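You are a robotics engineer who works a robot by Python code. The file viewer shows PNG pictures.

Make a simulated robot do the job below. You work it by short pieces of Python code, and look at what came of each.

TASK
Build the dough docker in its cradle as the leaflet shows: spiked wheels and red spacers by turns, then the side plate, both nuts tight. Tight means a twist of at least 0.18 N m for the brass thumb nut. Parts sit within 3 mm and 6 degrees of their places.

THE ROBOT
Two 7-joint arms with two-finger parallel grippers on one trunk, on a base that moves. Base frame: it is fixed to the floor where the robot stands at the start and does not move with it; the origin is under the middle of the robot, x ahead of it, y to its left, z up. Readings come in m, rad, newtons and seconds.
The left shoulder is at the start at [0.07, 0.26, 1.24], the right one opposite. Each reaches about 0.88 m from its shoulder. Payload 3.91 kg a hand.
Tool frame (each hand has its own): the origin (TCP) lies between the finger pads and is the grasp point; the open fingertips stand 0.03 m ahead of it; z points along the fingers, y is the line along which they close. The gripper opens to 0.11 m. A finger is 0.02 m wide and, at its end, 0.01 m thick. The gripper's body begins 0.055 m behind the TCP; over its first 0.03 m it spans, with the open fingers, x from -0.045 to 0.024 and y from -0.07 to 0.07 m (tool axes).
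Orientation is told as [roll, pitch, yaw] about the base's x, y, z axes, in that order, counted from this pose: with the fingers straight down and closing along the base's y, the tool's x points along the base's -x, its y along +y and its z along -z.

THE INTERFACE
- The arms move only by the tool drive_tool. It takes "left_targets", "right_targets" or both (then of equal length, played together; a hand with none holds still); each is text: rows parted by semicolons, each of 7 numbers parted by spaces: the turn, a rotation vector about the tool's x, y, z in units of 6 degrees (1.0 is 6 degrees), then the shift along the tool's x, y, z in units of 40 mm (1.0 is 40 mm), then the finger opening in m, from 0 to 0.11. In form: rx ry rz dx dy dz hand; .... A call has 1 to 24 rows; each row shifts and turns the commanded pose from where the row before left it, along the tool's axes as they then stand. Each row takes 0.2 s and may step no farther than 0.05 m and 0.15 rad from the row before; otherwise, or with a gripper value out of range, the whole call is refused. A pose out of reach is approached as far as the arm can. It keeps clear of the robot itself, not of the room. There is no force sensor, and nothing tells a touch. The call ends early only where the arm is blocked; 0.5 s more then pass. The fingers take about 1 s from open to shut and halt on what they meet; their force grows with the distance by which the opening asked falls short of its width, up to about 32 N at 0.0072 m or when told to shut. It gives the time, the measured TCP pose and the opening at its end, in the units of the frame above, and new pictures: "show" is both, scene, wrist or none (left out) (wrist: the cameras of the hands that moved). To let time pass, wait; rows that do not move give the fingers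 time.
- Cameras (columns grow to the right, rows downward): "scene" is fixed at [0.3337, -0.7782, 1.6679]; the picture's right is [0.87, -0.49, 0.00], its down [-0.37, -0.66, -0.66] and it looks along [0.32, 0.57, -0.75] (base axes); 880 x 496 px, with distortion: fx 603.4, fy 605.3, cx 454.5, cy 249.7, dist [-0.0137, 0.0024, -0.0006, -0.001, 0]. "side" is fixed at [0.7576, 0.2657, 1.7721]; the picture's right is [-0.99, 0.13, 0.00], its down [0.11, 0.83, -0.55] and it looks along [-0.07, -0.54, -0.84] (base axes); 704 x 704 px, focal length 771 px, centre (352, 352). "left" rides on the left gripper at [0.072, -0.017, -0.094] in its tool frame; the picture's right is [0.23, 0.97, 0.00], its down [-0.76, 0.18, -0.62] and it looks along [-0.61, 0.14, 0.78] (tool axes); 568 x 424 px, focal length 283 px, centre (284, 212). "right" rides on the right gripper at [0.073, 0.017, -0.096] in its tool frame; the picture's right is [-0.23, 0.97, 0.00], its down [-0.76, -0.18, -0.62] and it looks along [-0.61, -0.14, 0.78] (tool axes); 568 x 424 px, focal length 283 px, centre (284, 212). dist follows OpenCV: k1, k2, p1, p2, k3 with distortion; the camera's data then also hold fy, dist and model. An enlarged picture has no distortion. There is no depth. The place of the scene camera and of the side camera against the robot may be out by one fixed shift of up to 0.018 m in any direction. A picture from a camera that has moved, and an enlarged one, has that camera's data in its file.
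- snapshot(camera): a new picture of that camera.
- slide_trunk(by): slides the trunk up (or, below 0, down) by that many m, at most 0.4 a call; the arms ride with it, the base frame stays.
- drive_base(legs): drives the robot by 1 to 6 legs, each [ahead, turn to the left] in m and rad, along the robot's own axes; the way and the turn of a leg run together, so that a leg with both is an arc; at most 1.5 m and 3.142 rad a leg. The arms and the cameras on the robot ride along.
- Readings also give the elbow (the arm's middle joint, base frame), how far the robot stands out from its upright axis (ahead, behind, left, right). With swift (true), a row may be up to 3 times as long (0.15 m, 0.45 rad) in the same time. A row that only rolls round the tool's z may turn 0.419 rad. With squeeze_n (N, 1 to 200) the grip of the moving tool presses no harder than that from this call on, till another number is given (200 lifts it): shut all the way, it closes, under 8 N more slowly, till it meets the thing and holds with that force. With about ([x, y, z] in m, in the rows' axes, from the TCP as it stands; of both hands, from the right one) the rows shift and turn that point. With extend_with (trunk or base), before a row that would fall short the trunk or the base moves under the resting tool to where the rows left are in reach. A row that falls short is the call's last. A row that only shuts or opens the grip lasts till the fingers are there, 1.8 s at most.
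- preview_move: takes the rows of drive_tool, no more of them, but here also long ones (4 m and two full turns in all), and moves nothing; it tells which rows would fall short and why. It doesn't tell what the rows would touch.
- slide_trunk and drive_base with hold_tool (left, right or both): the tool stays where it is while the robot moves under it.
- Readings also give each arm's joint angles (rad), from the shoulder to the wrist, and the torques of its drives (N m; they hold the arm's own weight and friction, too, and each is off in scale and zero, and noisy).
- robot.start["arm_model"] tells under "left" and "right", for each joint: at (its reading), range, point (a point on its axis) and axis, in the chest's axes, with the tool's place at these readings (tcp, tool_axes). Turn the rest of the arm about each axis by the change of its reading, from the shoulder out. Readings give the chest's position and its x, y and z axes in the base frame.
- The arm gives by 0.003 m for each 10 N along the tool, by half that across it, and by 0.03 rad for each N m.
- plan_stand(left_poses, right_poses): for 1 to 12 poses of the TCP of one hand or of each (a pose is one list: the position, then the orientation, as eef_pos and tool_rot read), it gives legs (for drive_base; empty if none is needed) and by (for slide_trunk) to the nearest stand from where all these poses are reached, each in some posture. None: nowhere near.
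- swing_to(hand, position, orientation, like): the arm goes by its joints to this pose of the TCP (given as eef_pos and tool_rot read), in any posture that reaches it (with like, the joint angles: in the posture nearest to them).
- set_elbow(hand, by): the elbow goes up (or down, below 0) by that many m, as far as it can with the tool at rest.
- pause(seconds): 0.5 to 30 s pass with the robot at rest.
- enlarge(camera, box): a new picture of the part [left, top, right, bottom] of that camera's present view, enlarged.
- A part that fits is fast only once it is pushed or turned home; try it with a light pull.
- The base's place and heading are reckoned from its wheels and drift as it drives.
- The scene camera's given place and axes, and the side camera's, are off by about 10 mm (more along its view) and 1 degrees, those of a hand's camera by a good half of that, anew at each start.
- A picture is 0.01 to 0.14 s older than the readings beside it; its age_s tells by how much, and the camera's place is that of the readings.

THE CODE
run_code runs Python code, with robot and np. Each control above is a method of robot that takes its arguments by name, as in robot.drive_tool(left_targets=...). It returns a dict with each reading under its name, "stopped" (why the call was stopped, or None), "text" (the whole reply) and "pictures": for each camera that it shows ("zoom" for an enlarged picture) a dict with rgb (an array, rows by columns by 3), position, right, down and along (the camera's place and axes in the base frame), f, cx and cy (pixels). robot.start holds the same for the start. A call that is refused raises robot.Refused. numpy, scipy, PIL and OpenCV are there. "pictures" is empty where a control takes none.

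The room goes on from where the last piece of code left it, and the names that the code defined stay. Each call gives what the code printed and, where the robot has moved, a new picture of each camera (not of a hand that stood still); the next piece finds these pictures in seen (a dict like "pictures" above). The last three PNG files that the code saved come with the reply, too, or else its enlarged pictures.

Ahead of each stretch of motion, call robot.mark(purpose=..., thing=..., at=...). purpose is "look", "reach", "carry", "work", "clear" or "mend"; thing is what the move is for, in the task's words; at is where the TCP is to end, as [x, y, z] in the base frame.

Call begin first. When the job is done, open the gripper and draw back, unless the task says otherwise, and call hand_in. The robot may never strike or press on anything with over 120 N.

Request:
begin()

```text
The code runs in /workdir/runs/start0.
time_s: 0.0
left_eef_pos: [0.5877, 0.0554, 1.1926]
left_tool_rot: [-0.001, 0.002, -0.001]
left_grip_width: 0.1101
left_joint angles: [2.159, -0.066, -2.025, 1.068, -1.459, 0.744, 2.609]
left_joint torques: [24.78, 3.87, 4.68, -5.49, 0.36, 0.02, 0.12]
left_elbow: [0.3875, 0.2072, 1.4378]
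right_eef_pos: [0.4529, -0.3773, 1.1813]
right_tool_rot: [0.0, -0.001, -0.001]
right_grip_width: 0.1099
right_joint angles: [-0.45, 2.485, 0.501, 1.984, -1.049, 0.651, 2.608]
right_joint torques: [10.59, 12.4, 4.84, -3.52, 0.05, -0.04, -0.03]
right_elbow: [0.2273, -0.4787, 1.5052]
trunk travel left (down, up): [-0.75, 0.19]
robot x, y, heading: [0.0011, 0.0004, -0.003]
stands out: [0.641, 0.284, 0.323, 0.561]
chest position: [-0.0001, -0.0004, 1.2402]
chest axes: [[1.0, 0.0, -0.0002], [0.0, 1.0, 0.0002], [0.0002, -0.0002, 1.0]]
at 0 s; pictures: scene, right, left, side
```

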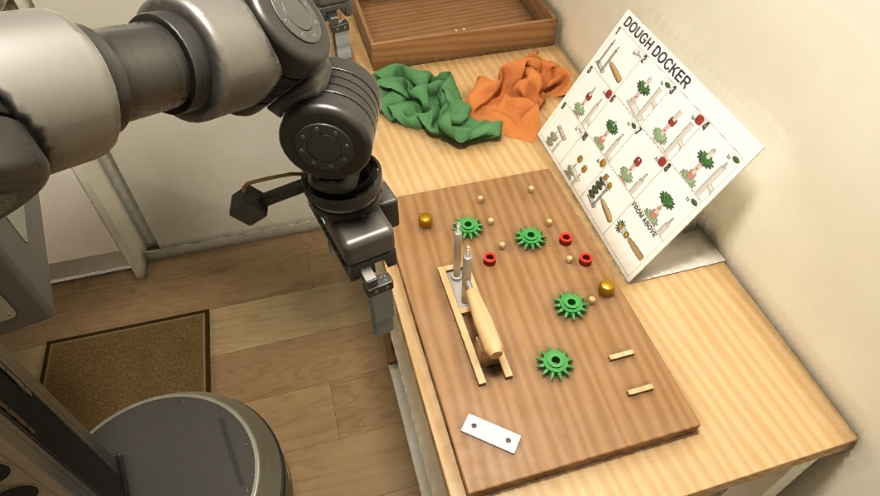

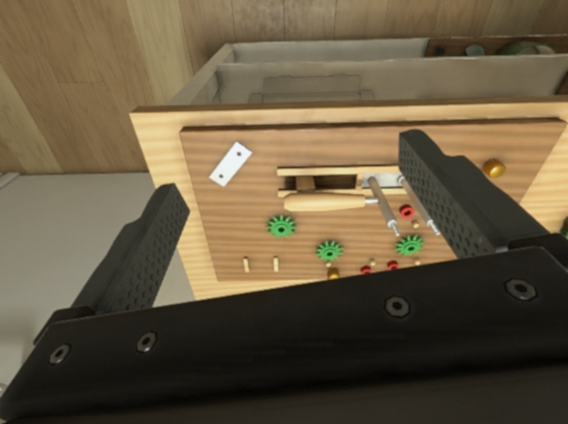

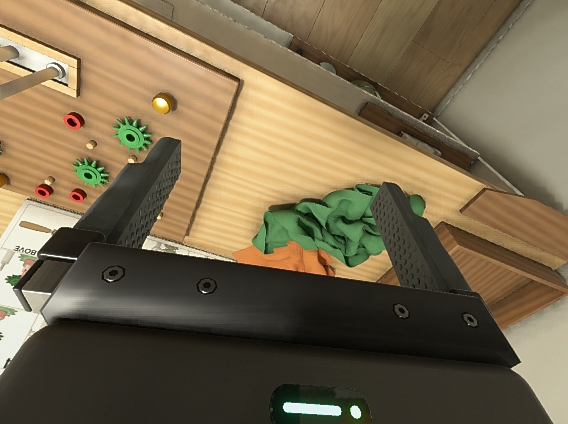

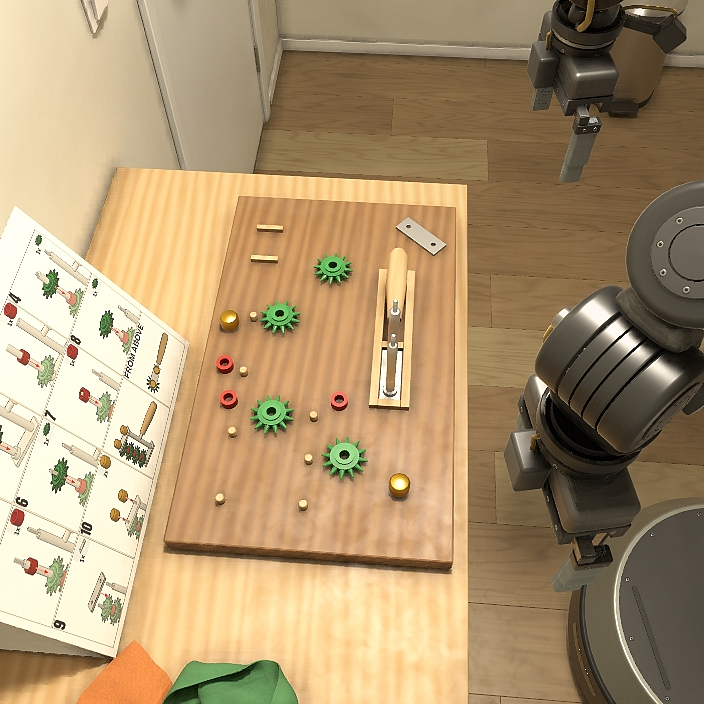

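```python
print(robot.start.keys())
print(robot.start['arm_model'])
print({k:{kk:vv for kk,vv in v.items() if kk!='rgb'} for k,v in robot.start['pictures'].items()})
r=robot.enlarge(camera='scene',box=[530,0,780,290])
r=robot.enlarge(camera='side',box=[0,200,200,440])
r=robot.enlarge(camera='side',box=[0,420,200,660])
```

```text
dict_keys(['stopped', 'text', 'time_s', 'left_eef_pos', 'left_tool_rot', 'left_grip_width', 'left_joint angles', 'left_joint torques', 'left_elbow', 'right_eef_pos', 'right_tool_rot', 'right_grip_width', 'right_joint angles', 'right_joint torques', 'right_elbow', 'trunk travel left (down, up)', 'robot x, y, heading', 'stands out', 'chest position', 'chest axes', 'pictures', 'arm_model'])
{'left': {'at': [2.15984, -0.06702, -2.02423, 1.06744, -1.45997, 0.74386, 2.60874], 'range': [[-1.15192, 2.96706], [-0.40143, 2.56563], [-2.56563, 2.56563], [0.03491, 2.51327], [-1.46608, 1.46608], [-2.00713, 2.00713], [-3.00197, 3.00197]], 'point': [[0.0698, 0.188, 0.0001], [0.0698, 0.2604, 0.0], [0.164, 0.2528, 0.063], [0.3897, 0.2073, 0.1975], [0.5415, 0.029, 0.1998], [0.5867, 0.0557, 0.1427], [0.5868, 0.0557, 0.0877]], 'axis': [[0.0, -1.0, 0.0002], [-0.5557, 0.0001, 0.8314], [-0.8296, 0.0668, -0.5544], [0.5239, 0.4369, -0.7312], [-0.6334, -0.3741, -0.6773], [-0.508, 0.8613, -0.0007], [-0.0006, 0.0004, 1.0]], 'slides': [False, False, False, False, False, False, False], 'tcp': [0.5868, 0.0556, -0.0473], 'tool_axes': [[-1.0, 0.0, -0.0006], [0.0, 1.0, -0.0004], [0.0006, -0.0004, -1.0]]}, 'right': {'at': [-0.44995, 2.48605, 0.50004, 1.98461, -1.04964, 0.65101, 2.60787], 'range': [[-1.15192, 2.96706], [-0.40143, 2.56563], [-2.56563, 2.56563], [0.03491, 2.51327], [-1.46608, 1.46608], [-2.00713, 2.00713], [-3.00197, 3.00197]], 'point': [[0.0698, -0.1876, 0.0001], [0.0698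, -0.2599, 0.0001], [0.1089, -0.3291, 0.0812], [0.2286, -0.4788, 0.2667], [0.4126, -0.3537, 0.1937], [0.4531, -0.3776, 0.132], [0.4531, -0.3776, 0.077]], 'axis': [[0.0, -1.0, 0.0002], [-0.9006, 0.0001, 0.4347], [0.3446, -0.6094, 0.714], [-0.1993, 0.6958, 0.69], [0.6844, -0.4051, 0.6062], [0.5091, 0.8607, 0.0005], [0.0004, 0.0004, -1.0]], 'slides': [False, False, False, False, False, False, False], 'tcp': [0.4532, -0.3775, -0.058], 'tool_axes': [[-1.0, 0.0003, -0.0004], [0.0003, 1.0, 0.0004], [0.0004, 0.0004, -1.0]]}}
{'scene': {'position': array([ 0.3337, -0.7782,  1.6679]), 'right': array([ 0.8702, -0.4927,  0.    ]), 'down': array([-0.3709, -0.6551, -0.6582]), 'along': array([ 0.3243,  0.5728, -0.7528]), 'f': 603.4, 'cx': 454.5, 'cy': 249.7, 'fy': 605.3, 'dist': array([-0.0137,  0.0024, -0.0006, -0.001 ,  0.    ]), 'model': 'radial', 'age_s': 0.106}, 'right': {'position': array([ 0.3804, -0.362 ,  1.2775]), 'right': array([2.292e-01, 9.734e-01, 9.000e-04]), 'down': array([ 0.761 , -0.1798,  0.6233]), 'along': array([ 0.6068, -0.1422, -0.782 ]), 'f': 283.4, 'cx': 284.0, 'cy': 212.0, 'age_s': 0.097}, 'left': {'position': array([0.516 , 0.0379, 1.2851]), 'right': array([-2.267e-01,  9.739e-01, -2.000e-04]), 'down': array([0.7613, 0.1774, 0.6237]), 'along': array([ 0.6076,  0.1412, -0.7817]), 'f': 283.4, 'cx': 284.0, 'cy': 212.0, 'age_s': 0.098}, 'side': {'position': array([0.7576, 0.2657, 1.7721]), 'right': array([-0.9912,  0.1323,  0.    ]), 'down': array([ 0.1108,  0.83  , -0.5467]), 'along': array([-0.0723, -0.5419, -0.8373]), 'f': 771.2, 'cx': 352.0, 'cy': 352.0, 'age_s': 0.087}}
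at 0 s; pictures: 002_zoom.png, 003_zoom.png, 004_zoom.png
```

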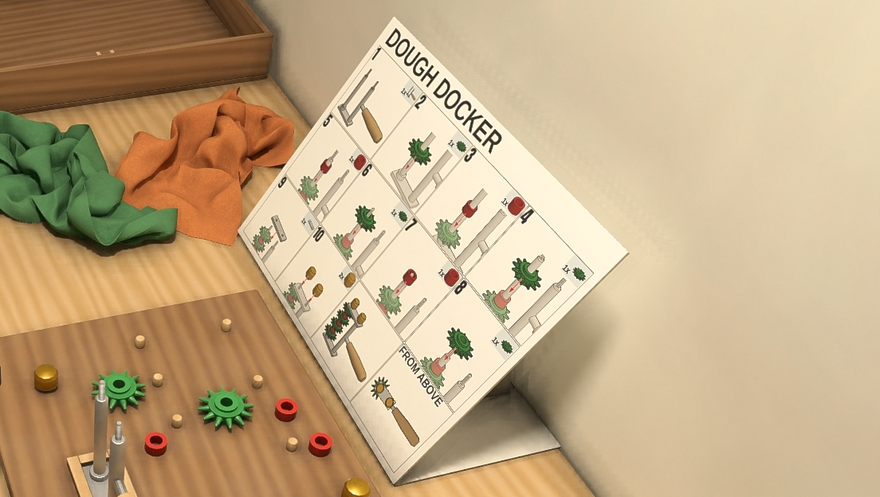

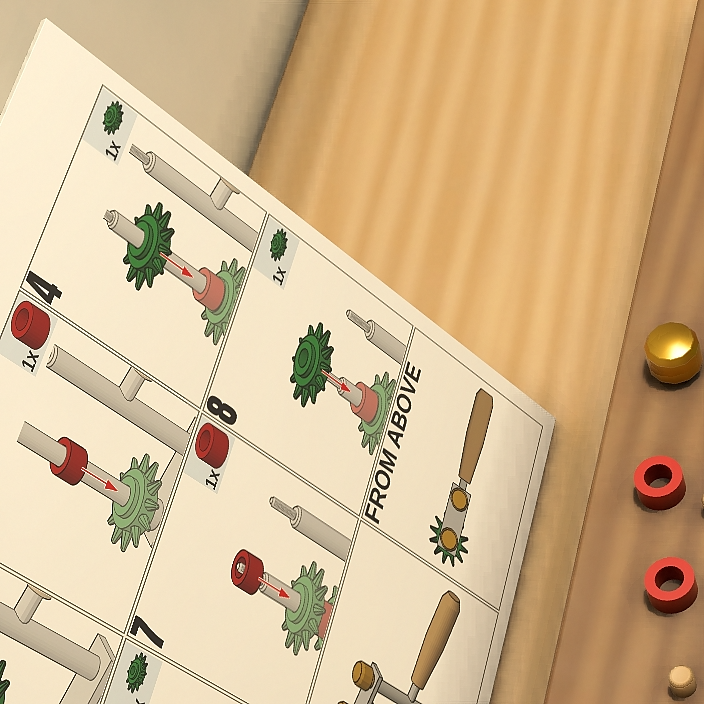

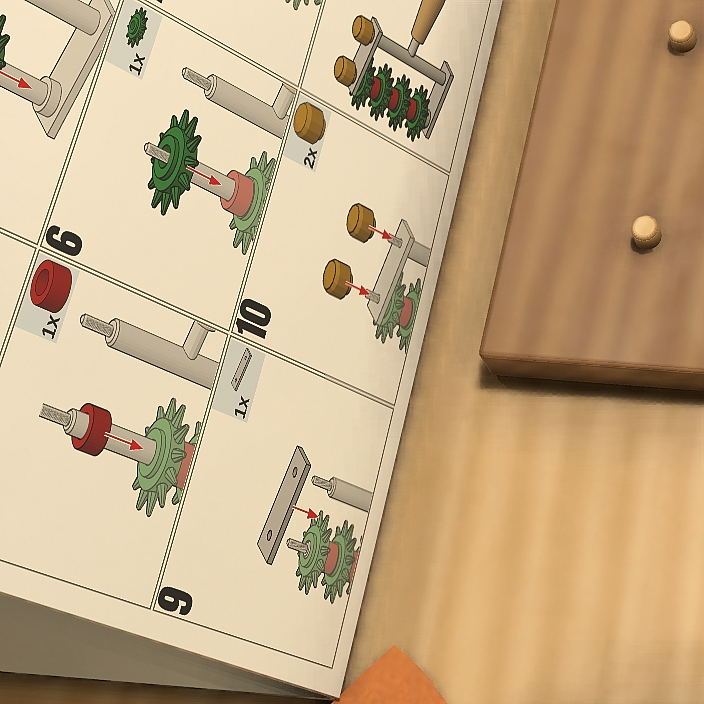

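```python
import pickle, cv2
from PIL import Image
Z={}
def zoom(name,cam,box):
    r=robot.enlarge(camera=cam,box=box)
    Z[name]=r['pictures']['zoom']
    p=Z[name]
    Image.fromarray(p['rgb']).save(name+'.png')
    print(name,p['rgb'].shape,{k:v for k,v in p.items() if k!='rgb'})
    return p
zoom('sc_frame','scene',[400,205,540,395])
zoom('sd_frame','side',[310,235,490,415])
zoom('sd_leaf','side',[70,380,190,560])
```

```text
sc_frame (497, 880, 3) {'position': array([ 0.3337, -0.7782,  1.6679]), 'right': array([ 0.8702, -0.4927,  0.    ]), 'down': array([-0.3709, -0.6551, -0.6582]), 'along': array([ 0.3243,  0.5728, -0.7528]), 'f': 1581.6, 'cx': 399.1, 'cy': 116.8, 'age_s': 0.106}
sd_frame (704, 704, 3) {'position': array([0.7576, 0.2657, 1.7721]), 'right': array([-0.9912,  0.1323,  0.    ]), 'down': array([ 0.1108,  0.83  , -0.5467]), 'along': array([-0.0723, -0.5419, -0.8373]), 'f': 3016.2, 'cx': 164.3, 'cy': 457.6, 'age_s': 0.087}
sd_leaf (704, 704, 3) {'position': array([0.7576, 0.2657, 1.7721]), 'right': array([-0.9912,  0.1323,  0.    ]), 'down': array([ 0.1108,  0.83  , -0.5467]), 'along': array([-0.0723, -0.5419, -0.8373]), 'f': 3016.2, 'cx': 1220.3, 'cy': -109.5, 'age_s': 0.087}
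at 0 s; pictures: sc_frame.png, sd_frame.png, sd_leaf.png
```

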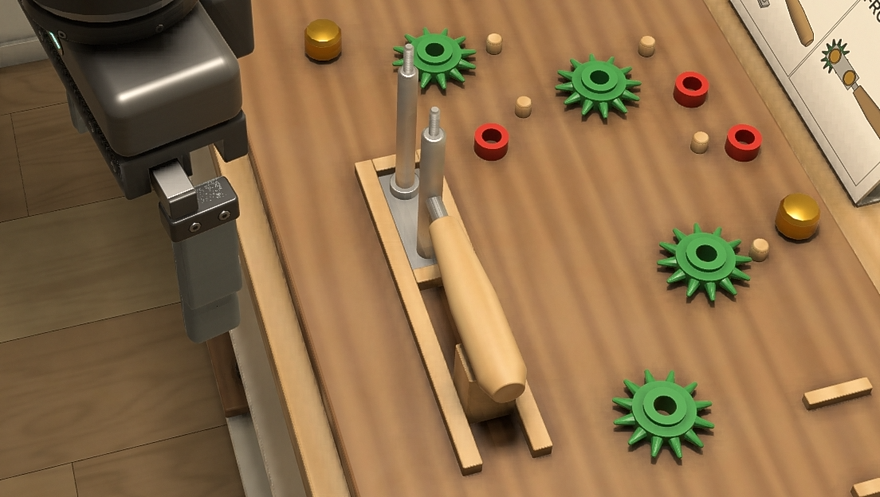

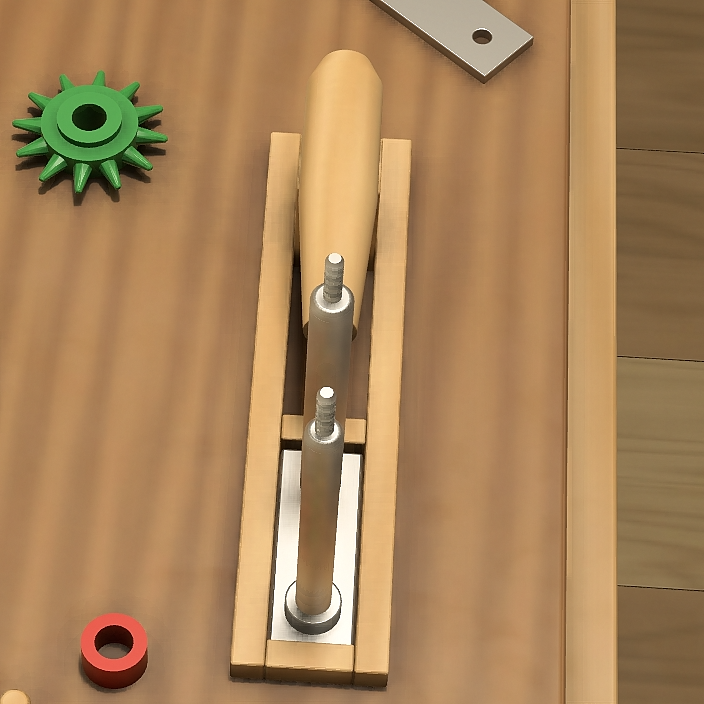

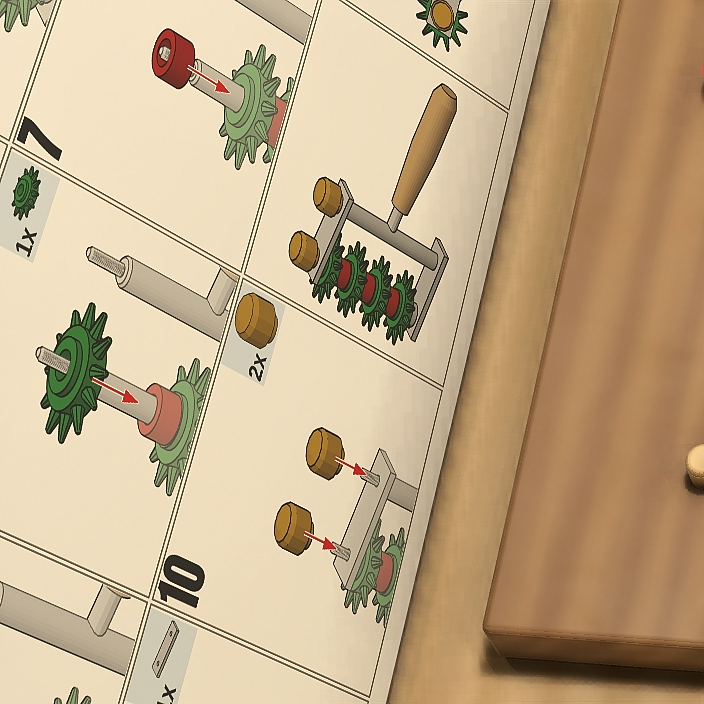

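```python
zoom('sd_a','side',[205,295,325,415])
zoom('sd_b','side',[300,385,420,505])
zoom('sd_c','side',[345,200,465,320])
```

```text
sd_a (704, 704, 3) {'position': array([0.7576, 0.2657, 1.7721]), 'right': array([-0.9912,  0.1323,  0.    ]), 'down': array([ 0.1108,  0.83  , -0.5467]), 'along': array([-0.0723, -0.5419, -0.8373]), 'f': 4524.4, 'cx': 862.4, 'cy': 334.4, 'age_s': 0.087}
sd_b (704, 704, 3) {'position': array([0.7576, 0.2657, 1.7721]), 'right': array([-0.9912,  0.1323,  0.    ]), 'down': array([ 0.1108,  0.83  , -0.5467]), 'along': array([-0.0723, -0.5419, -0.8373]), 'f': 4524.4, 'cx': 305.1, 'cy': -193.6, 'age_s': 0.087}
sd_c (704, 704, 3) {'position': array([0.7576, 0.2657, 1.7721]), 'right': array([-0.9912,  0.1323,  0.    ]), 'down': array([ 0.1108,  0.83  , -0.5467]), 'along': array([-0.0723, -0.5419, -0.8373]), 'f': 4524.4, 'cx': 41.1, 'cy': 891.7, 'age_s': 0.087}
at 0 s; pictures: sd_a.png, sd_b.png, sd_c.png
```

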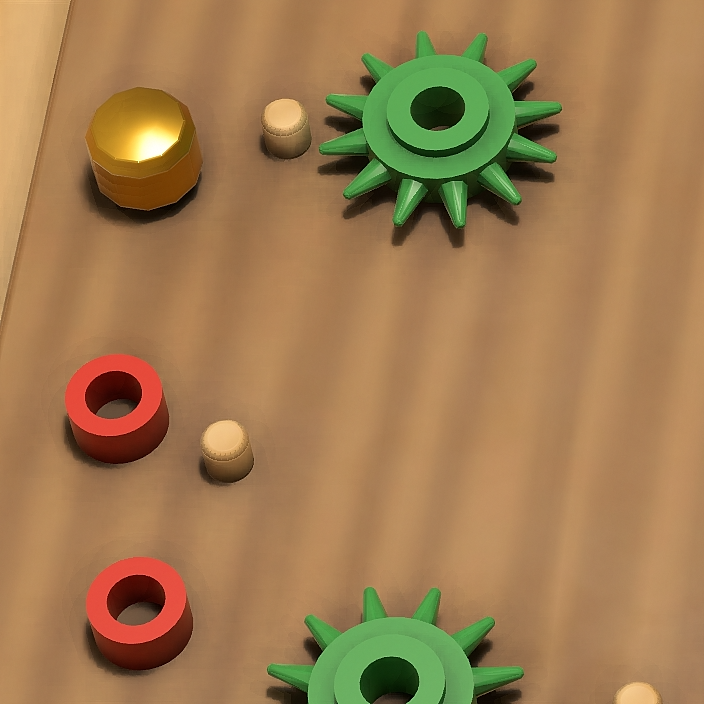

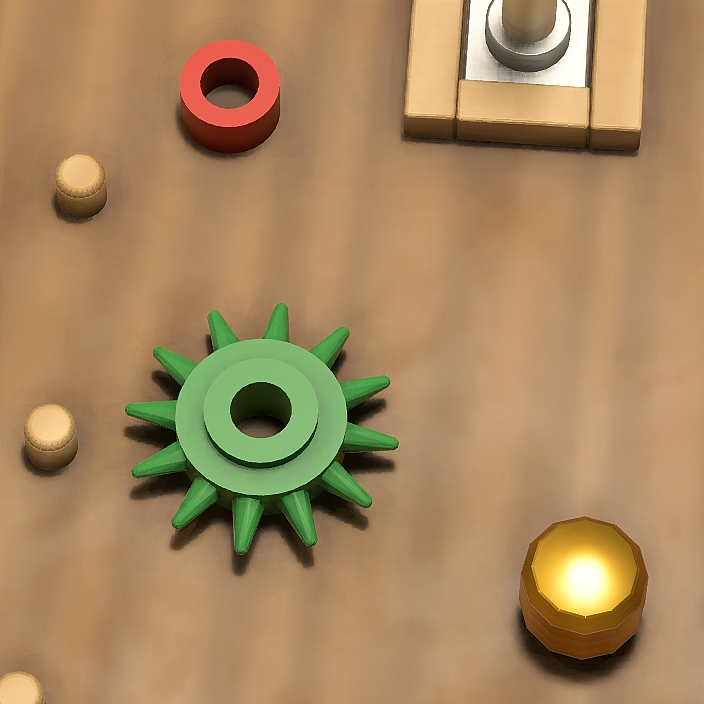

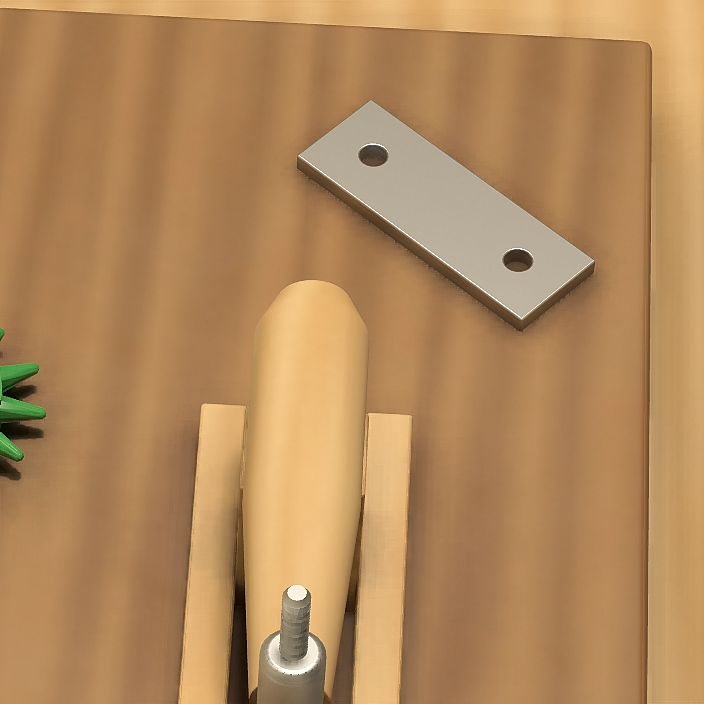

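```python
zoom('sc_a','scene',[400,205,547,288])
zoom('sc_b','scene',[500,220,647,303])
zoom('sc_c','scene',[440,385,587,468])
```

```text
sc_a (497, 880, 3) {'position': array([ 0.3337, -0.7782,  1.6679]), 'right': array([ 0.8702, -0.4927,  0.    ]), 'down': array([-0.3709, -0.6551, -0.6582]), 'along': array([ 0.3243,  0.5728, -0.7528]), 'f': 3610.8, 'cx': 326.1, 'cy': 267.7, 'age_s': 0.106}
sc_b (497, 880, 3) {'position': array([ 0.3337, -0.7782,  1.6679]), 'right': array([ 0.8702, -0.4927,  0.    ]), 'down': array([-0.3709, -0.6551, -0.6582]), 'along': array([ 0.3243,  0.5728, -0.7528]), 'f': 3600.6, 'cx': -271.8, 'cy': 178.2, 'age_s': 0.106}
sc_c (497, 880, 3) {'position': array([ 0.3337, -0.7782,  1.6679]), 'right': array([ 0.8702, -0.4927,  0.    ]), 'down': array([-0.3709, -0.6551, -0.6582]), 'along': array([ 0.3243,  0.5728, -0.7528]), 'f': 3598.0, 'cx': 86.4, 'cy': -805.2, 'age_s': 0.106}
at 0 s; pictures: sc_a.png, sc_b.png, sc_c.png
```

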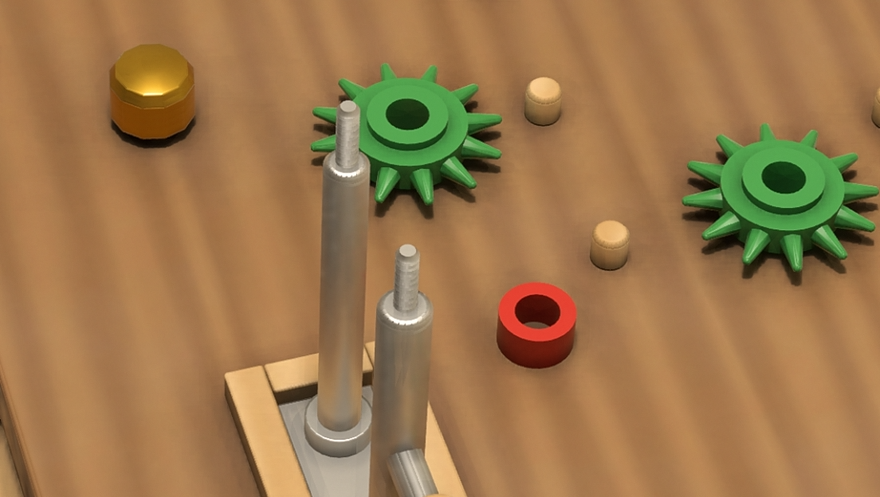

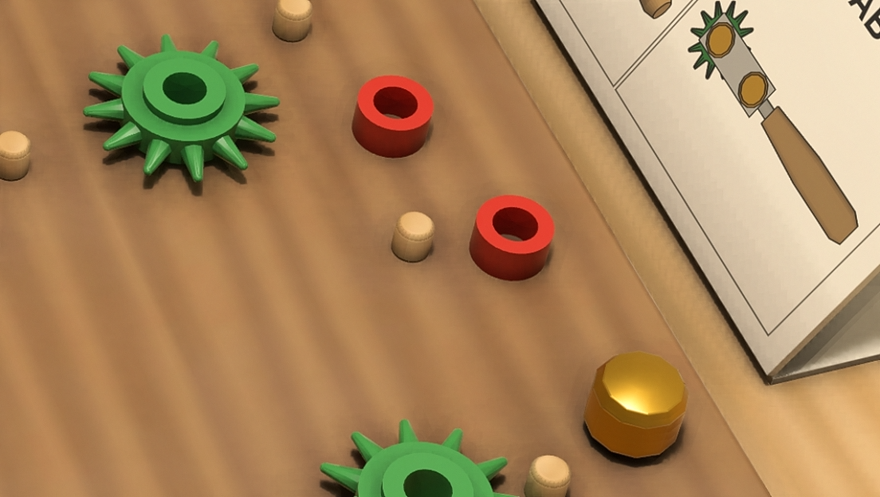

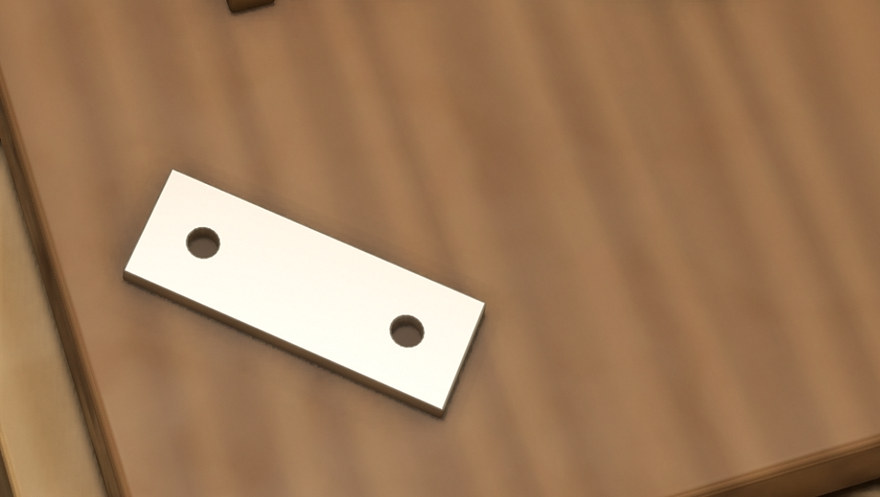

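```python
zoom('r_a','right',[190,120,350,280])
zoom('r_b','right',[310,140,520,298])
zoom('l_a','left',[0,30,200,210])
```

```text
r_a (424, 568, 3) {'position': array([ 0.3804, -0.362 ,  1.2775]), 'right': array([2.292e-01, 9.734e-01, 9.000e-04]), 'down': array([ 0.761 , -0.1798,  0.6233]), 'along': array([ 0.6068, -0.1422, -0.782 ]), 'f': 750.9, 'cx': 321.1, 'cy': 243.8, 'age_s': 0.097}
r_b (424, 568, 3) {'position': array([ 0.3804, -0.362 ,  1.2775]), 'right': array([2.292e-01, 9.734e-01, 9.000e-04]), 'down': array([ 0.761 , -0.1798,  0.6233]), 'along': array([ 0.6068, -0.1422, -0.782 ]), 'f': 760.4, 'cx': -67.5, 'cy': 193.2, 'age_s': 0.097}
l_a (424, 568, 3) {'position': array([0.516 , 0.0379, 1.2851]), 'right': array([-2.267e-01,  9.739e-01, -2.000e-04]), 'down': array([0.7613, 0.1774, 0.6237]), 'along': array([ 0.6076,  0.1412, -0.7817]), 'f': 667.5, 'cx': 669.0, 'cy': 428.7, 'age_s': 0.098}
at 0 s; pictures: r_a.png, r_b.png, l_a.png
```

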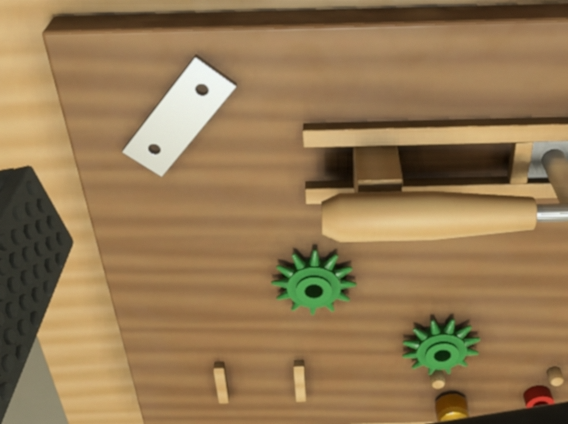

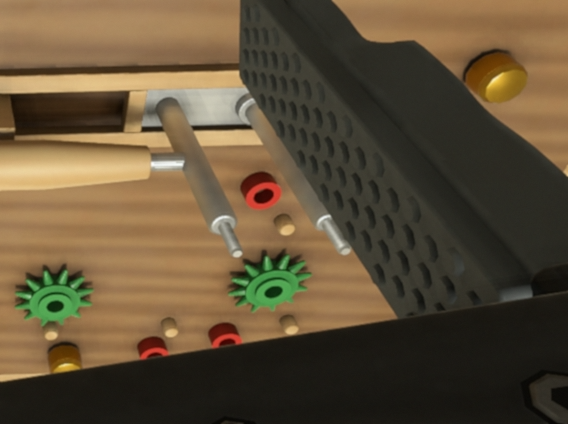

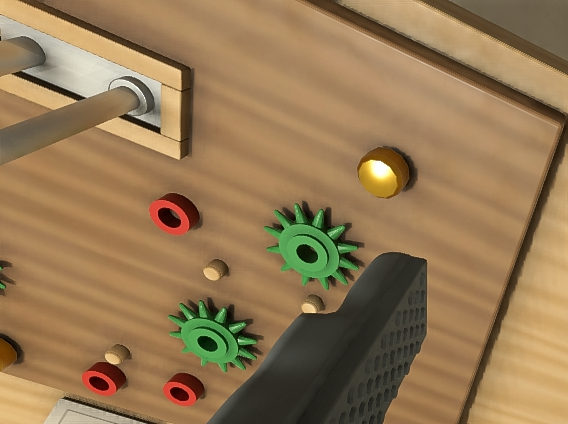

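```python
zoom('sc_d','scene',[520,290,680,380])
zoom('sd_d','side',[240,205,360,325])
zoom('sd_e','side',[200,385,320,505])
```

```text
sc_d (497, 880, 3) {'position': array([ 0.3337, -0.7782,  1.6679]), 'right': array([ 0.8702, -0.4927,  0.    ]), 'down': array([-0.3709, -0.6551, -0.6582]), 'along': array([ 0.3243,  0.5728, -0.7528]), 'f': 3301.2, 'cx': -358.7, 'cy': -218.2, 'age_s': 0.106}
sd_d (704, 704, 3) {'position': array([0.7576, 0.2657, 1.7721]), 'right': array([-0.9912,  0.1323,  0.    ]), 'down': array([ 0.1108,  0.83  , -0.5467]), 'along': array([-0.0723, -0.5419, -0.8373]), 'f': 4524.4, 'cx': 657.1, 'cy': 862.4, 'age_s': 0.087}
sd_e (704, 704, 3) {'position': array([0.7576, 0.2657, 1.7721]), 'right': array([-0.9912,  0.1323,  0.    ]), 'down': array([ 0.1108,  0.83  , -0.5467]), 'along': array([-0.0723, -0.5419, -0.8373]), 'f': 4524.4, 'cx': 891.7, 'cy': -193.6, 'age_s': 0.087}
at 0 s; pictures: sc_d.png, sd_d.png, sd_e.png
```

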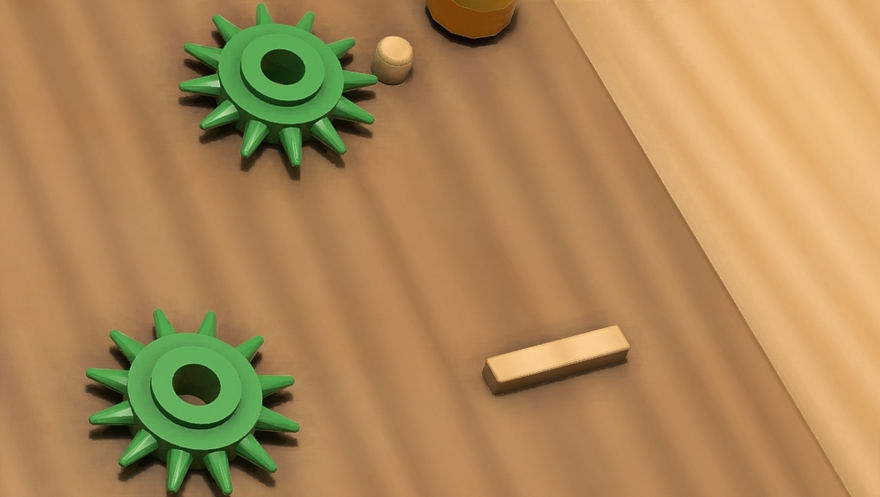

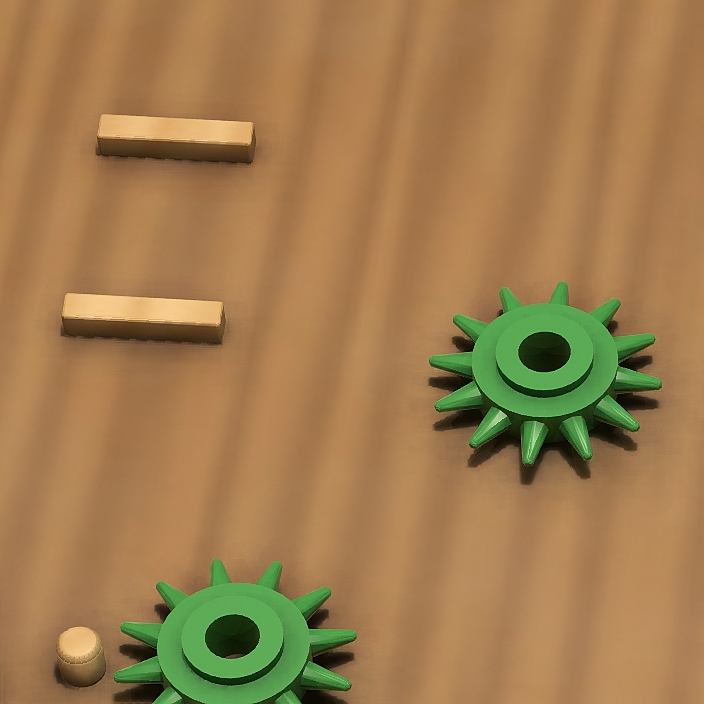

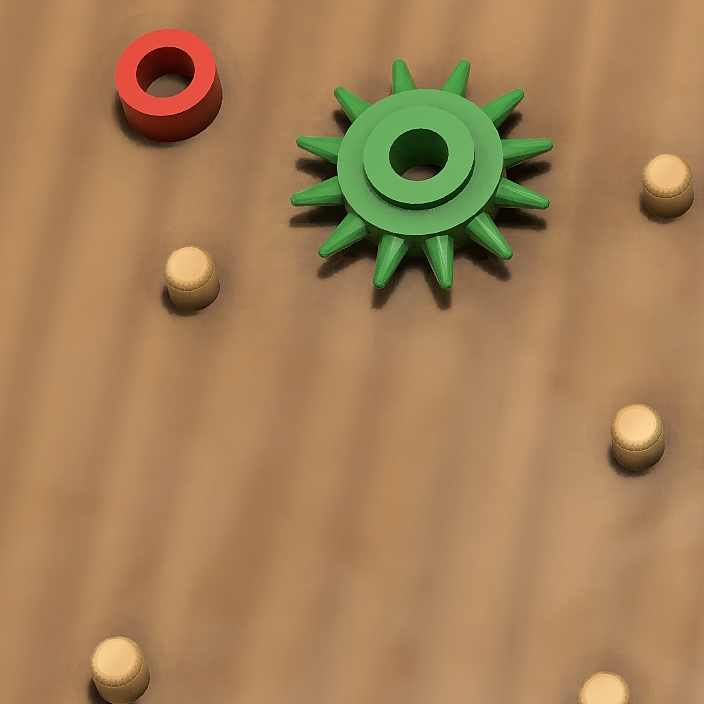

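```python
from scipy.optimize import least_squares
from scipy.spatial.transform import Rotation as Rot
np.set_printoptions(precision=4,suppress=True,linewidth=150)
obs={
'W1':[('sd_d',544.5,351),('sc_d',196.5,384),('r_a',314,291)],
'W2':[('sd_a',438,107),('sd_d',232.5,635.5),('sc_d',283,66),('r_a',442,355.5),('r_b',55,305.5)],
'W3':[('sd_e',419,154),('sc_a',783.5,177),('sc_b',184.5,88),('l_a',206,344),('r_b',273,292)],
'W4':[('sd_b',261,409.5),('sc_a',407.5,114),('l_a',307,254)],
'S1':[('sd_b',230,83),('sc_a',537,311),('l_a',169,217),('r_b',263,195)],
'S2':[('sd_a',113.5,394.5),('sc_b',515,223),('l_a',100,383)],
'S3':[('sd_a',136,599),('sd_e',165.5,72),('sc_b',395,103),('l_a',180,392.5)],
'A':[('sd_frame',327,393),('sc_a',348,106),('r_b',345,250)],
'B':[('sd_frame',335,258),('sd_c',297,592),('sc_a',407.5,251),('r_b',238,253.5)],
'H1':[('sd_c',517.5,260),('sc_c',203,242.5),('r_a',202,89.5)],
'H2':[('sd_c',373.5,154.5),('sc_c',407,331),('r_a',154,149)],
'c1':[('sd_c',594,262),('sc_c',124,270),('r_a',196,56)],
'c2':[('sd_c',521,320),('sc_c',173,170),('r_a',237,86)],
'c3':[('sd_c',371,100),('sc_c',443,409),('r_a',122,152)],
'c4':[('sd_c',297,157),('sc_c',485,304),('r_a',162,176)],
'N1':[('sd_b',586,566),('sc_a',152,69),('l_a',380,178)],
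'N2':[('sd_a',140,124),('sc_b',640,383)],
'p1':[('sd_a',285,116),('sc_d',395,51),('r_b',52,334)],
'p2':[('sd_a',225,437),('sc_b',415,224),('l_a',115,356),('r_b',171,330)],
'p3':[('sd_b',80,172),('sc_a',611,232),('l_a',212,272),('r_b',287,228)],
'p4':[('sd_b',49,423),('sc_a',544,89)],
'p5':[('sd_e',189,264),('sc_b',295,4),('r_b',291,327)],
}
def camR(p): 
    M=np.array([p['right'],p['down'],p['along']]).T
    U,_,Vt=np.linalg.svd(M); return U@Vt
def ray(p,u,v,R=None):
    R=camR(p) if R is None else R
    d=R@np.array([(u-p['cx'])/p['f'],(v-p['cy'])/p['f'],1]); return d/np.linalg.norm(d)
def tri(rays):
    A=np.zeros((3,3));b=np.zeros(3)
    for o,d in rays:
        M=np.eye(3)-np.outer(d,d);A+=M;b+=M@o
    return np.linalg.solve(A,b)
P0={k:tri([(Z[n]['position'],ray(Z[n],u,v)) for n,u,v in o]) for k,o in obs.items()}
names=list(obs); cams=['sc','sd','r','l']
def unpack(x):
    C={c:x[6*i:6*i+6] for i,c in enumerate(cams)}; sh=x[24:27]
    P={k:x[27+3*i:30+3*i] for i,k in enumerate(names)}
    return C,sh,P
def res(x):
    C,sh,P=unpack(x); r=[]
    for k,o in obs.items():
        for n,u,v in o:
            c=n.split('_')[0];p=Z[n]
            R=Rot.from_rotvec(C[c][3:]).as_matrix()@camR(p); t=p['position']+C[c][:3]+(sh if c in('sc','sd') else 0)
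            q=R.T@(P[k]-t); s=1.0 if k[0] not in 'Np' else 2.5
            r+=[(p['f']*q[0]/q[2]+p['cx']-u)/s,(p['f']*q[1]/q[2]+p['cy']-v)/s]
    for c in cams:
        s=1 if c in('sc','sd') else .55
        r+=list(C[c][:3]/(0.007*s))+list(C[c][3:]/(0.011*s))
    r+=list(sh/0.009)
    for g in (['W1','W2','W3','W4'],['S1','S2','S3'],['A','B'],['H1','H2','c1','c2','c3','c4'],['p1','p2','p3','p4','p5'],['N1','N2']):
        z=np.array([P[k][2] for k in g]); r+=list((z-z.mean())/0.0002)
    return np.array(r)
x0=np.concatenate([np.zeros(27)]+[P0[k] for k in names])
s=least_squares(res,x0,x_scale=0.001)
C,sh,P=unpack(s.x)
print(s.cost,len(s.fun));print(C,sh)
cov=np.linalg.inv(s.jac.T@s.jac)
for i,k in enumerate(names): print(k,P0[k],P[k],np.sqrt(np.diag(cov))[27+3*i:30+3*i])
print(np.linalg.norm(P['A']-P['B']),np.linalg.norm(P['H1']-P['H2']),np.linalg.norm(P['c1']-P['c2']),np.linalg.norm(P['c1']-P['c3']))
```

```text
20.464644075052774 195
{'sc': array([ 0.0013,  0.0015,  0.0024, -0.0017, -0.0163,  0.0132]), 'sd': array([ 0.0054,  0.0001, -0.0056, -0.0006, -0.0078, -0.0043]), 'r': array([ 0.0023, -0.0019, -0.0027,  0.0127,  0.002 , -0.0053]), 'l': array([-0.0044,  0.0014,  0.0037, -0.0041, -0.0039, -0.    ])} [ 0.0111  0.0026 -0.0053]
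W1 [ 0.6926 -0.4473  0.9078] [ 0.7108 -0.443   0.8981] [0.0036 0.0036 0.0045]
W2 [ 0.7755 -0.3714  0.909 ] [ 0.7942 -0.3678  0.8981] [0.004  0.0034 0.0045]
W3 [ 0.8048 -0.2199  0.8981] [ 0.8177 -0.2157  0.8981] [0.004  0.0031 0.0045]
W4 [ 0.7202 -0.145   0.8994] [ 0.7336 -0.1422  0.8981] [0.0036 0.003  0.0045]
S1 [ 0.7178 -0.2259  0.8972] [ 0.7298 -0.2233  0.8939] [0.0036 0.003  0.0045]
S2 [ 0.8616 -0.3047  0.8905] [ 0.8743 -0.3009  0.8939] [0.0044 0.0033 0.0045]
S3 [ 0.8561 -0.2511  0.8928] [ 0.8717 -0.2466  0.8937] [0.0043 0.0032 0.0045]
A [ 0.6441 -0.2378  1.0239] [ 0.6621 -0.2301  1.0159] [0.0033 0.003  0.0038]
B [ 0.6327 -0.2856  1.0249] [ 0.6513 -0.2793  1.016 ] [0.0032 0.003  0.0038]
H1 [ 0.5407 -0.4735  0.8988] [ 0.5571 -0.47    0.8865] [0.0031 0.0036 0.0046]
H2 [ 0.5703 -0.5136  0.8985] [ 0.587  -0.5104  0.8866] [0.0033 0.0038 0.0046]
c1 [ 0.5217 -0.4704  0.8983] [ 0.5379 -0.467   0.8863] [0.0031 0.0036 0.0046]
c2 [ 0.5435 -0.4544  0.8983] [ 0.56   -0.4508  0.8863] [0.0031 0.0035 0.0046]
c3 [ 0.5677 -0.5325  0.8983] [ 0.5844 -0.5295  0.8865] [0.0033 0.0039 0.0046]
c4 [ 0.5895 -0.5163  0.8975] [ 0.6064 -0.5131  0.8863] [0.0033 0.0038 0.0046]
N1 [ 0.6598 -0.0977  0.9066] [ 0.6729 -0.0953  0.9035] [0.0034 0.003  0.0045]
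N2 [ 0.8434 -0.3795  0.9004] [ 0.8632 -0.3688  0.9035] [0.0044 0.0035 0.0045]
p1 [ 0.8117 -0.3804  0.8989] [ 0.8304 -0.3751  0.8922] [0.0042 0.0035 0.0045]
p2 [ 0.8373 -0.289   0.8932] [ 0.8499 -0.2868  0.8923] [0.0042 0.0033 0.0045]
p3 [ 0.7523 -0.2091  0.8951] [ 0.7649 -0.2066  0.8923] [0.0038 0.0031 0.0045]
p4 [ 0.7582 -0.1568  0.8908] [ 0.7779 -0.1479  0.8923] [0.0038 0.0031 0.0045]
p5 [ 0.8509 -0.2061  0.8966] [ 0.8693 -0.1988  0.8923] [0.0043 0.0032 0.0045]
0.050390913312165074 0.050259456953957185 0.02737189793009812 0.07790644957251192
at 0 s; pictures: none, as the robot has not moved
```

```python
zoom('sd_leaf2','side',[100,300,217,417])
zoom('sd_rg','side',[490,0,680,190])
zoom('sc_rg','scene',[200,140,460,345])
```

```text
sd_leaf2 (704, 704, 3) {'position': array([0.7576, 0.2657, 1.7721]), 'right': array([-0.9912,  0.1323,  0.    ]), 'down': array([ 0.1108,  0.83  , -0.5467]), 'along': array([-0.0723, -0.5419, -0.8373]), 'f': 4640.4, 'cx': 1516.3, 'cy': 312.9, 'age_s': 0.087}
sd_rg (704, 704, 3) {'position': array([0.7576, 0.2657, 1.7721]), 'right': array([-0.9912,  0.1323,  0.    ]), 'down': array([ 0.1108,  0.83  , -0.5467]), 'along': array([-0.0723, -0.5419, -0.8373]), 'f': 2857.5, 'cx': -511.3, 'cy': 1304.3, 'age_s': 0.087}
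sc_rg (497, 880, 3) {'position': array([ 0.3337, -0.7782,  1.6679]), 'right': array([ 0.8702, -0.4927,  0.    ]), 'down': array([-0.3709, -0.6551, -0.6582]), 'along': array([ 0.3243,  0.5728, -0.7528]), 'f': 1465.5, 'cx': 742.8, 'cy': 265.8, 'age_s': 0.106}
at 0 s; pictures: sd_leaf2.png, sd_rg.png, sc_rg.png
```

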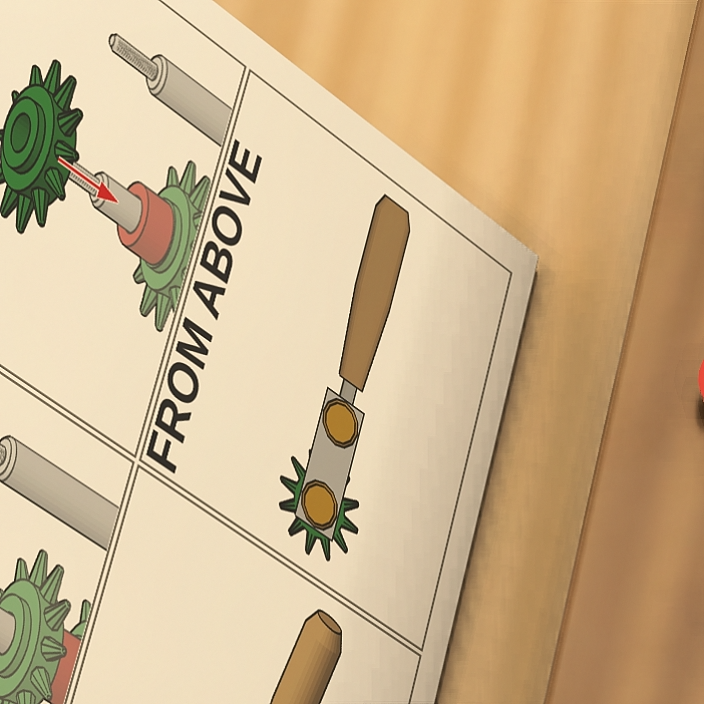

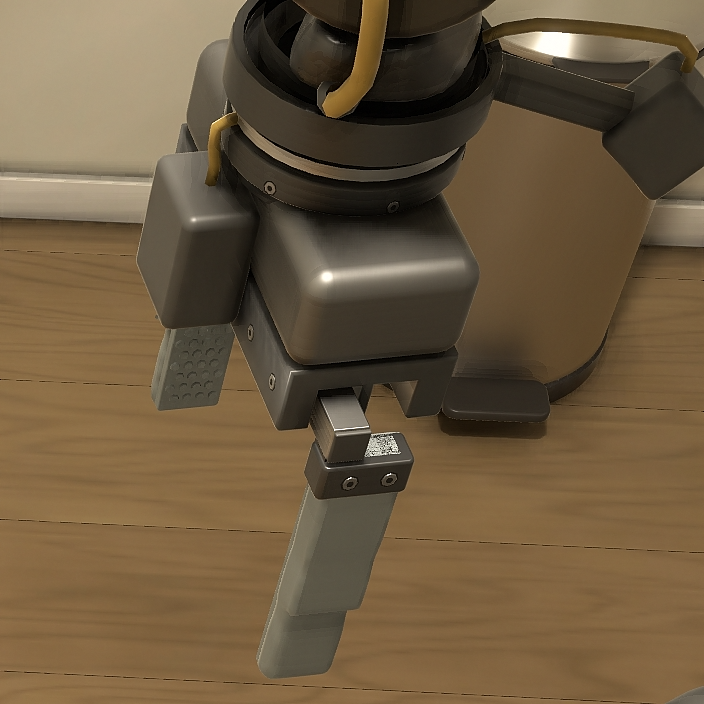

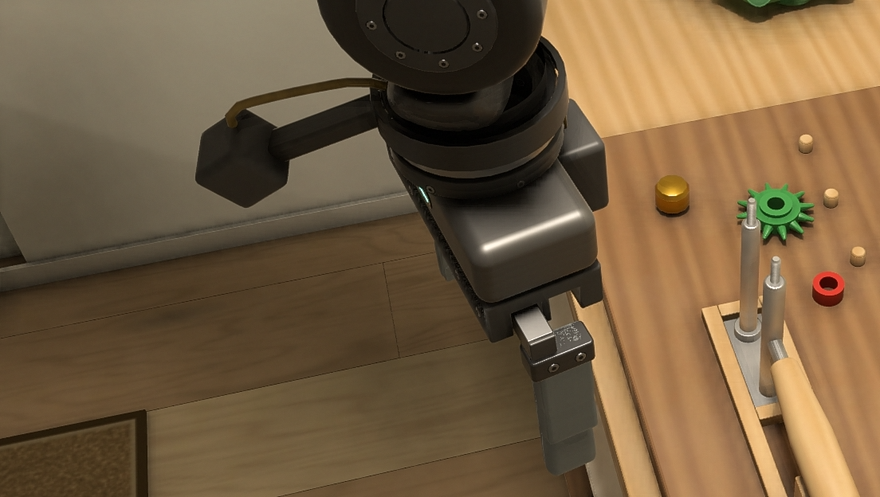

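```python
zoom('sd_lg','side',[480,400,690,610])
zoom('sd_rtip','side',[515,75,632,192])
zoom('sc_rtip','scene',[305,260,452,343])
```

```text
sd_lg (704, 704, 3) {'position': array([0.7576, 0.2657, 1.7721]), 'right': array([-0.9912,  0.1323,  0.    ]), 'down': array([ 0.1108,  0.83  , -0.5467]), 'along': array([-0.0723, -0.5419, -0.8373]), 'f': 2585.4, 'cx': -429.1, 'cy': -160.9, 'age_s': 0.087}
sd_rtip (704, 704, 3) {'position': array([0.7576, 0.2657, 1.7721]), 'right': array([-0.9912,  0.1323,  0.    ]), 'down': array([ 0.1108,  0.83  , -0.5467]), 'along': array([-0.0723, -0.5419, -0.8373]), 'f': 4640.4, 'cx': -980.8, 'cy': 1666.7, 'age_s': 0.087}
sc_rtip (497, 880, 3) {'position': array([ 0.3337, -0.7782,  1.6679]), 'right': array([ 0.8702, -0.4927,  0.    ]), 'down': array([-0.3709, -0.6551, -0.6582]), 'along': array([ 0.3243,  0.5728, -0.7528]), 'f': 3610.8, 'cx': 894.8, 'cy': -60.9, 'age_s': 0.106}
at 0 s; pictures: sd_lg.png, sd_rtip.png, sc_rtip.png
```

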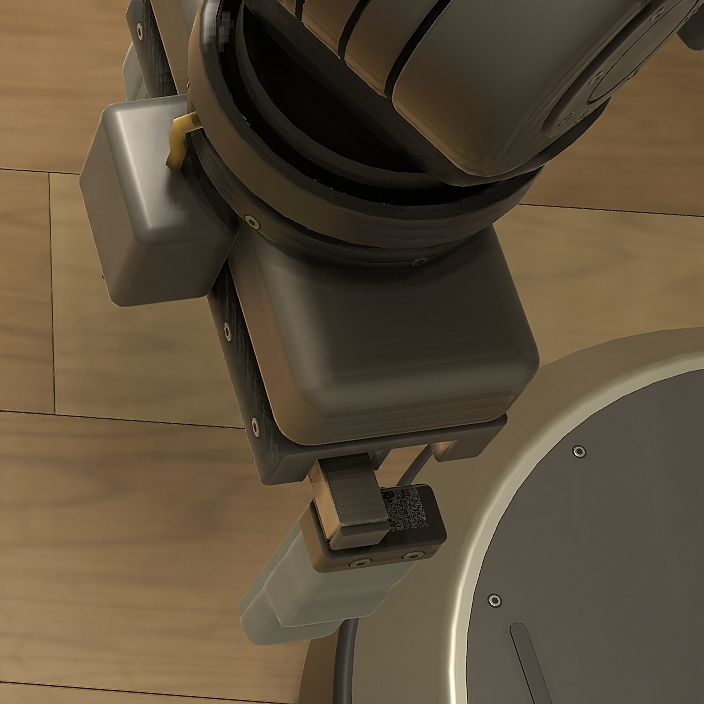

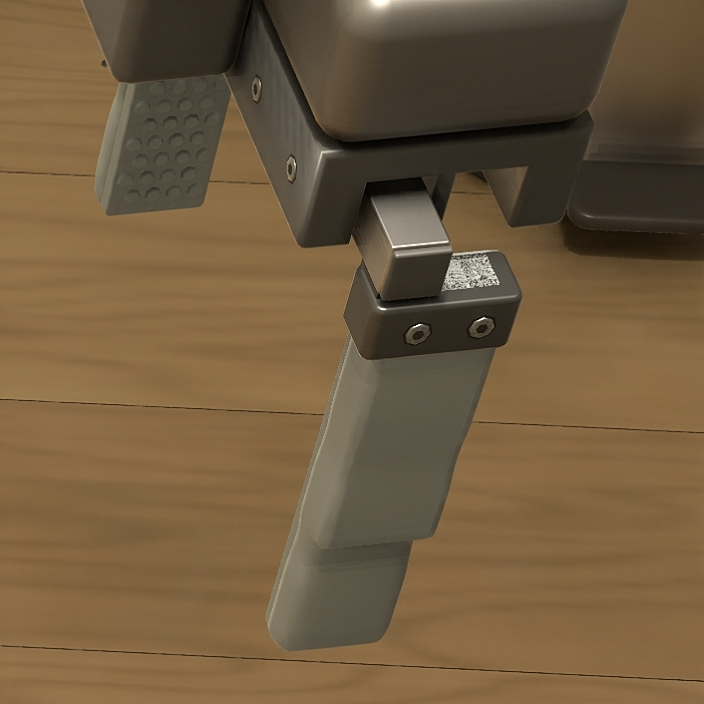

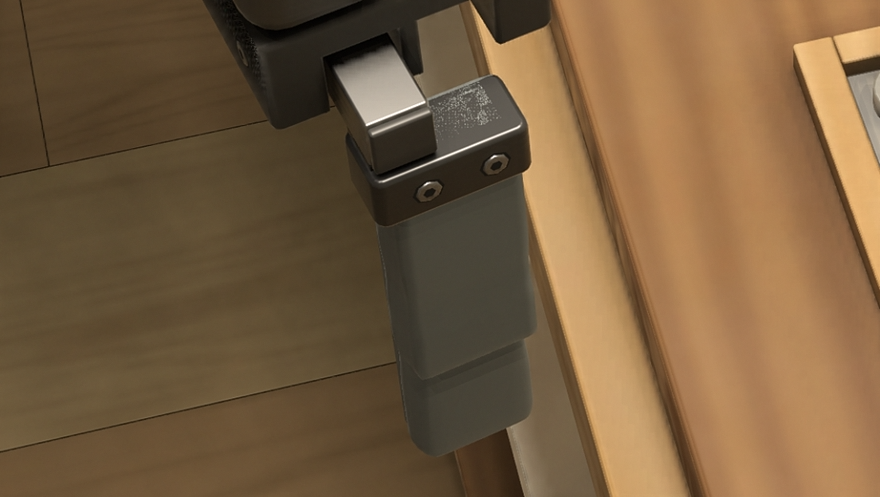

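```python
def corr(p,c):
    q=dict(p); R=Rot.from_rotvec(C[c][3:]).as_matrix()@camR(p)
    q['position']=p['position']+C[c][:3]+(sh if c in('sc','sd') else 0); q['right'],q['down'],q['along']=R.T; return q
def onz(p,u,v,z):
    d=ray(p,u,v); return p['position']+d*(z-p['position'][2])/d[2]
def proj(p,X):
    q=(np.atleast_2d(X)-p['position'])@camR(p); return np.stack([p['f']*q[:,0]/q[:,2]+p['cx'],p['f']*q[:,1]/q[:,2]+p['cy']],1).squeeze()
sd=corr(robot.start['pictures']['side'],'sd'); sc=corr(robot.start['pictures']['scene'],'sc'); rr=corr(robot.start['pictures']['right'],'r')
print('table corner',tri([(sd['position'],ray(sd,467,185)),(rr['position'],ray(rr,131,113))]))
for uv in [(467,185),(468,450),(468,700)]: print(onz(sd,*uv,0.865))
for uv in [(239,197),(456,207),(453,563),(165,541)]: print('board',onz(sd,*uv,0.8825))
print('leaf',tri([(sd['position'],ray(sd,189,343)),(sc['position'],ray(sc,628,281))]),tri([(sd['position'],ray(sd,15,207)),(sc['position'],ray(sc,763,147))]),tri([(sd['position'],ray(sd,113,657)),(sc['position'],ray(sc,538,135))]))
d=np.deg2rad
poses=[[.874,-.301,.915,0,0,0],[.872,-.247,.915,0,0,0],[.863,-.369,.915,0,0,0],[.572,-.49,.914,0,0,d(126)],[.673,-.095,.915,0,0,0],[.662,-.23,1.08,0,0,d(77)],[.662,-.23,.96,0,0,d(77)]]
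r=robot.plan_stand(right_poses=poses); print(r['text'])
r=robot.plan_stand(left_poses=poses); print(r['text'])
```

```text
table corner [ 0.4709 -0.61    0.8579]
[ 0.4735 -0.6041  0.865 ]
[ 0.5746 -0.1424  0.865 ]
[0.6389 0.1466 0.865 ]
board [ 0.8383 -0.613   0.8825]
board [ 0.5065 -0.5431  0.8825]
board [0.6269 0.0039 0.8825]
board [ 0.9563 -0.0688  0.8825]
leaf [ 0.9251 -0.3595  0.8642] [ 1.0716 -0.3918  1.1225] [1.0178 0.0491 0.8606]
legs: [[0.225, 0.0], [0.0, 0.262]]
by: 0.0
legs: [[0.0, -0.785], [0.3182, 0.0], [0.0, 0.262]]
by: 0.0
at 0 s; pictures: scene, side
```

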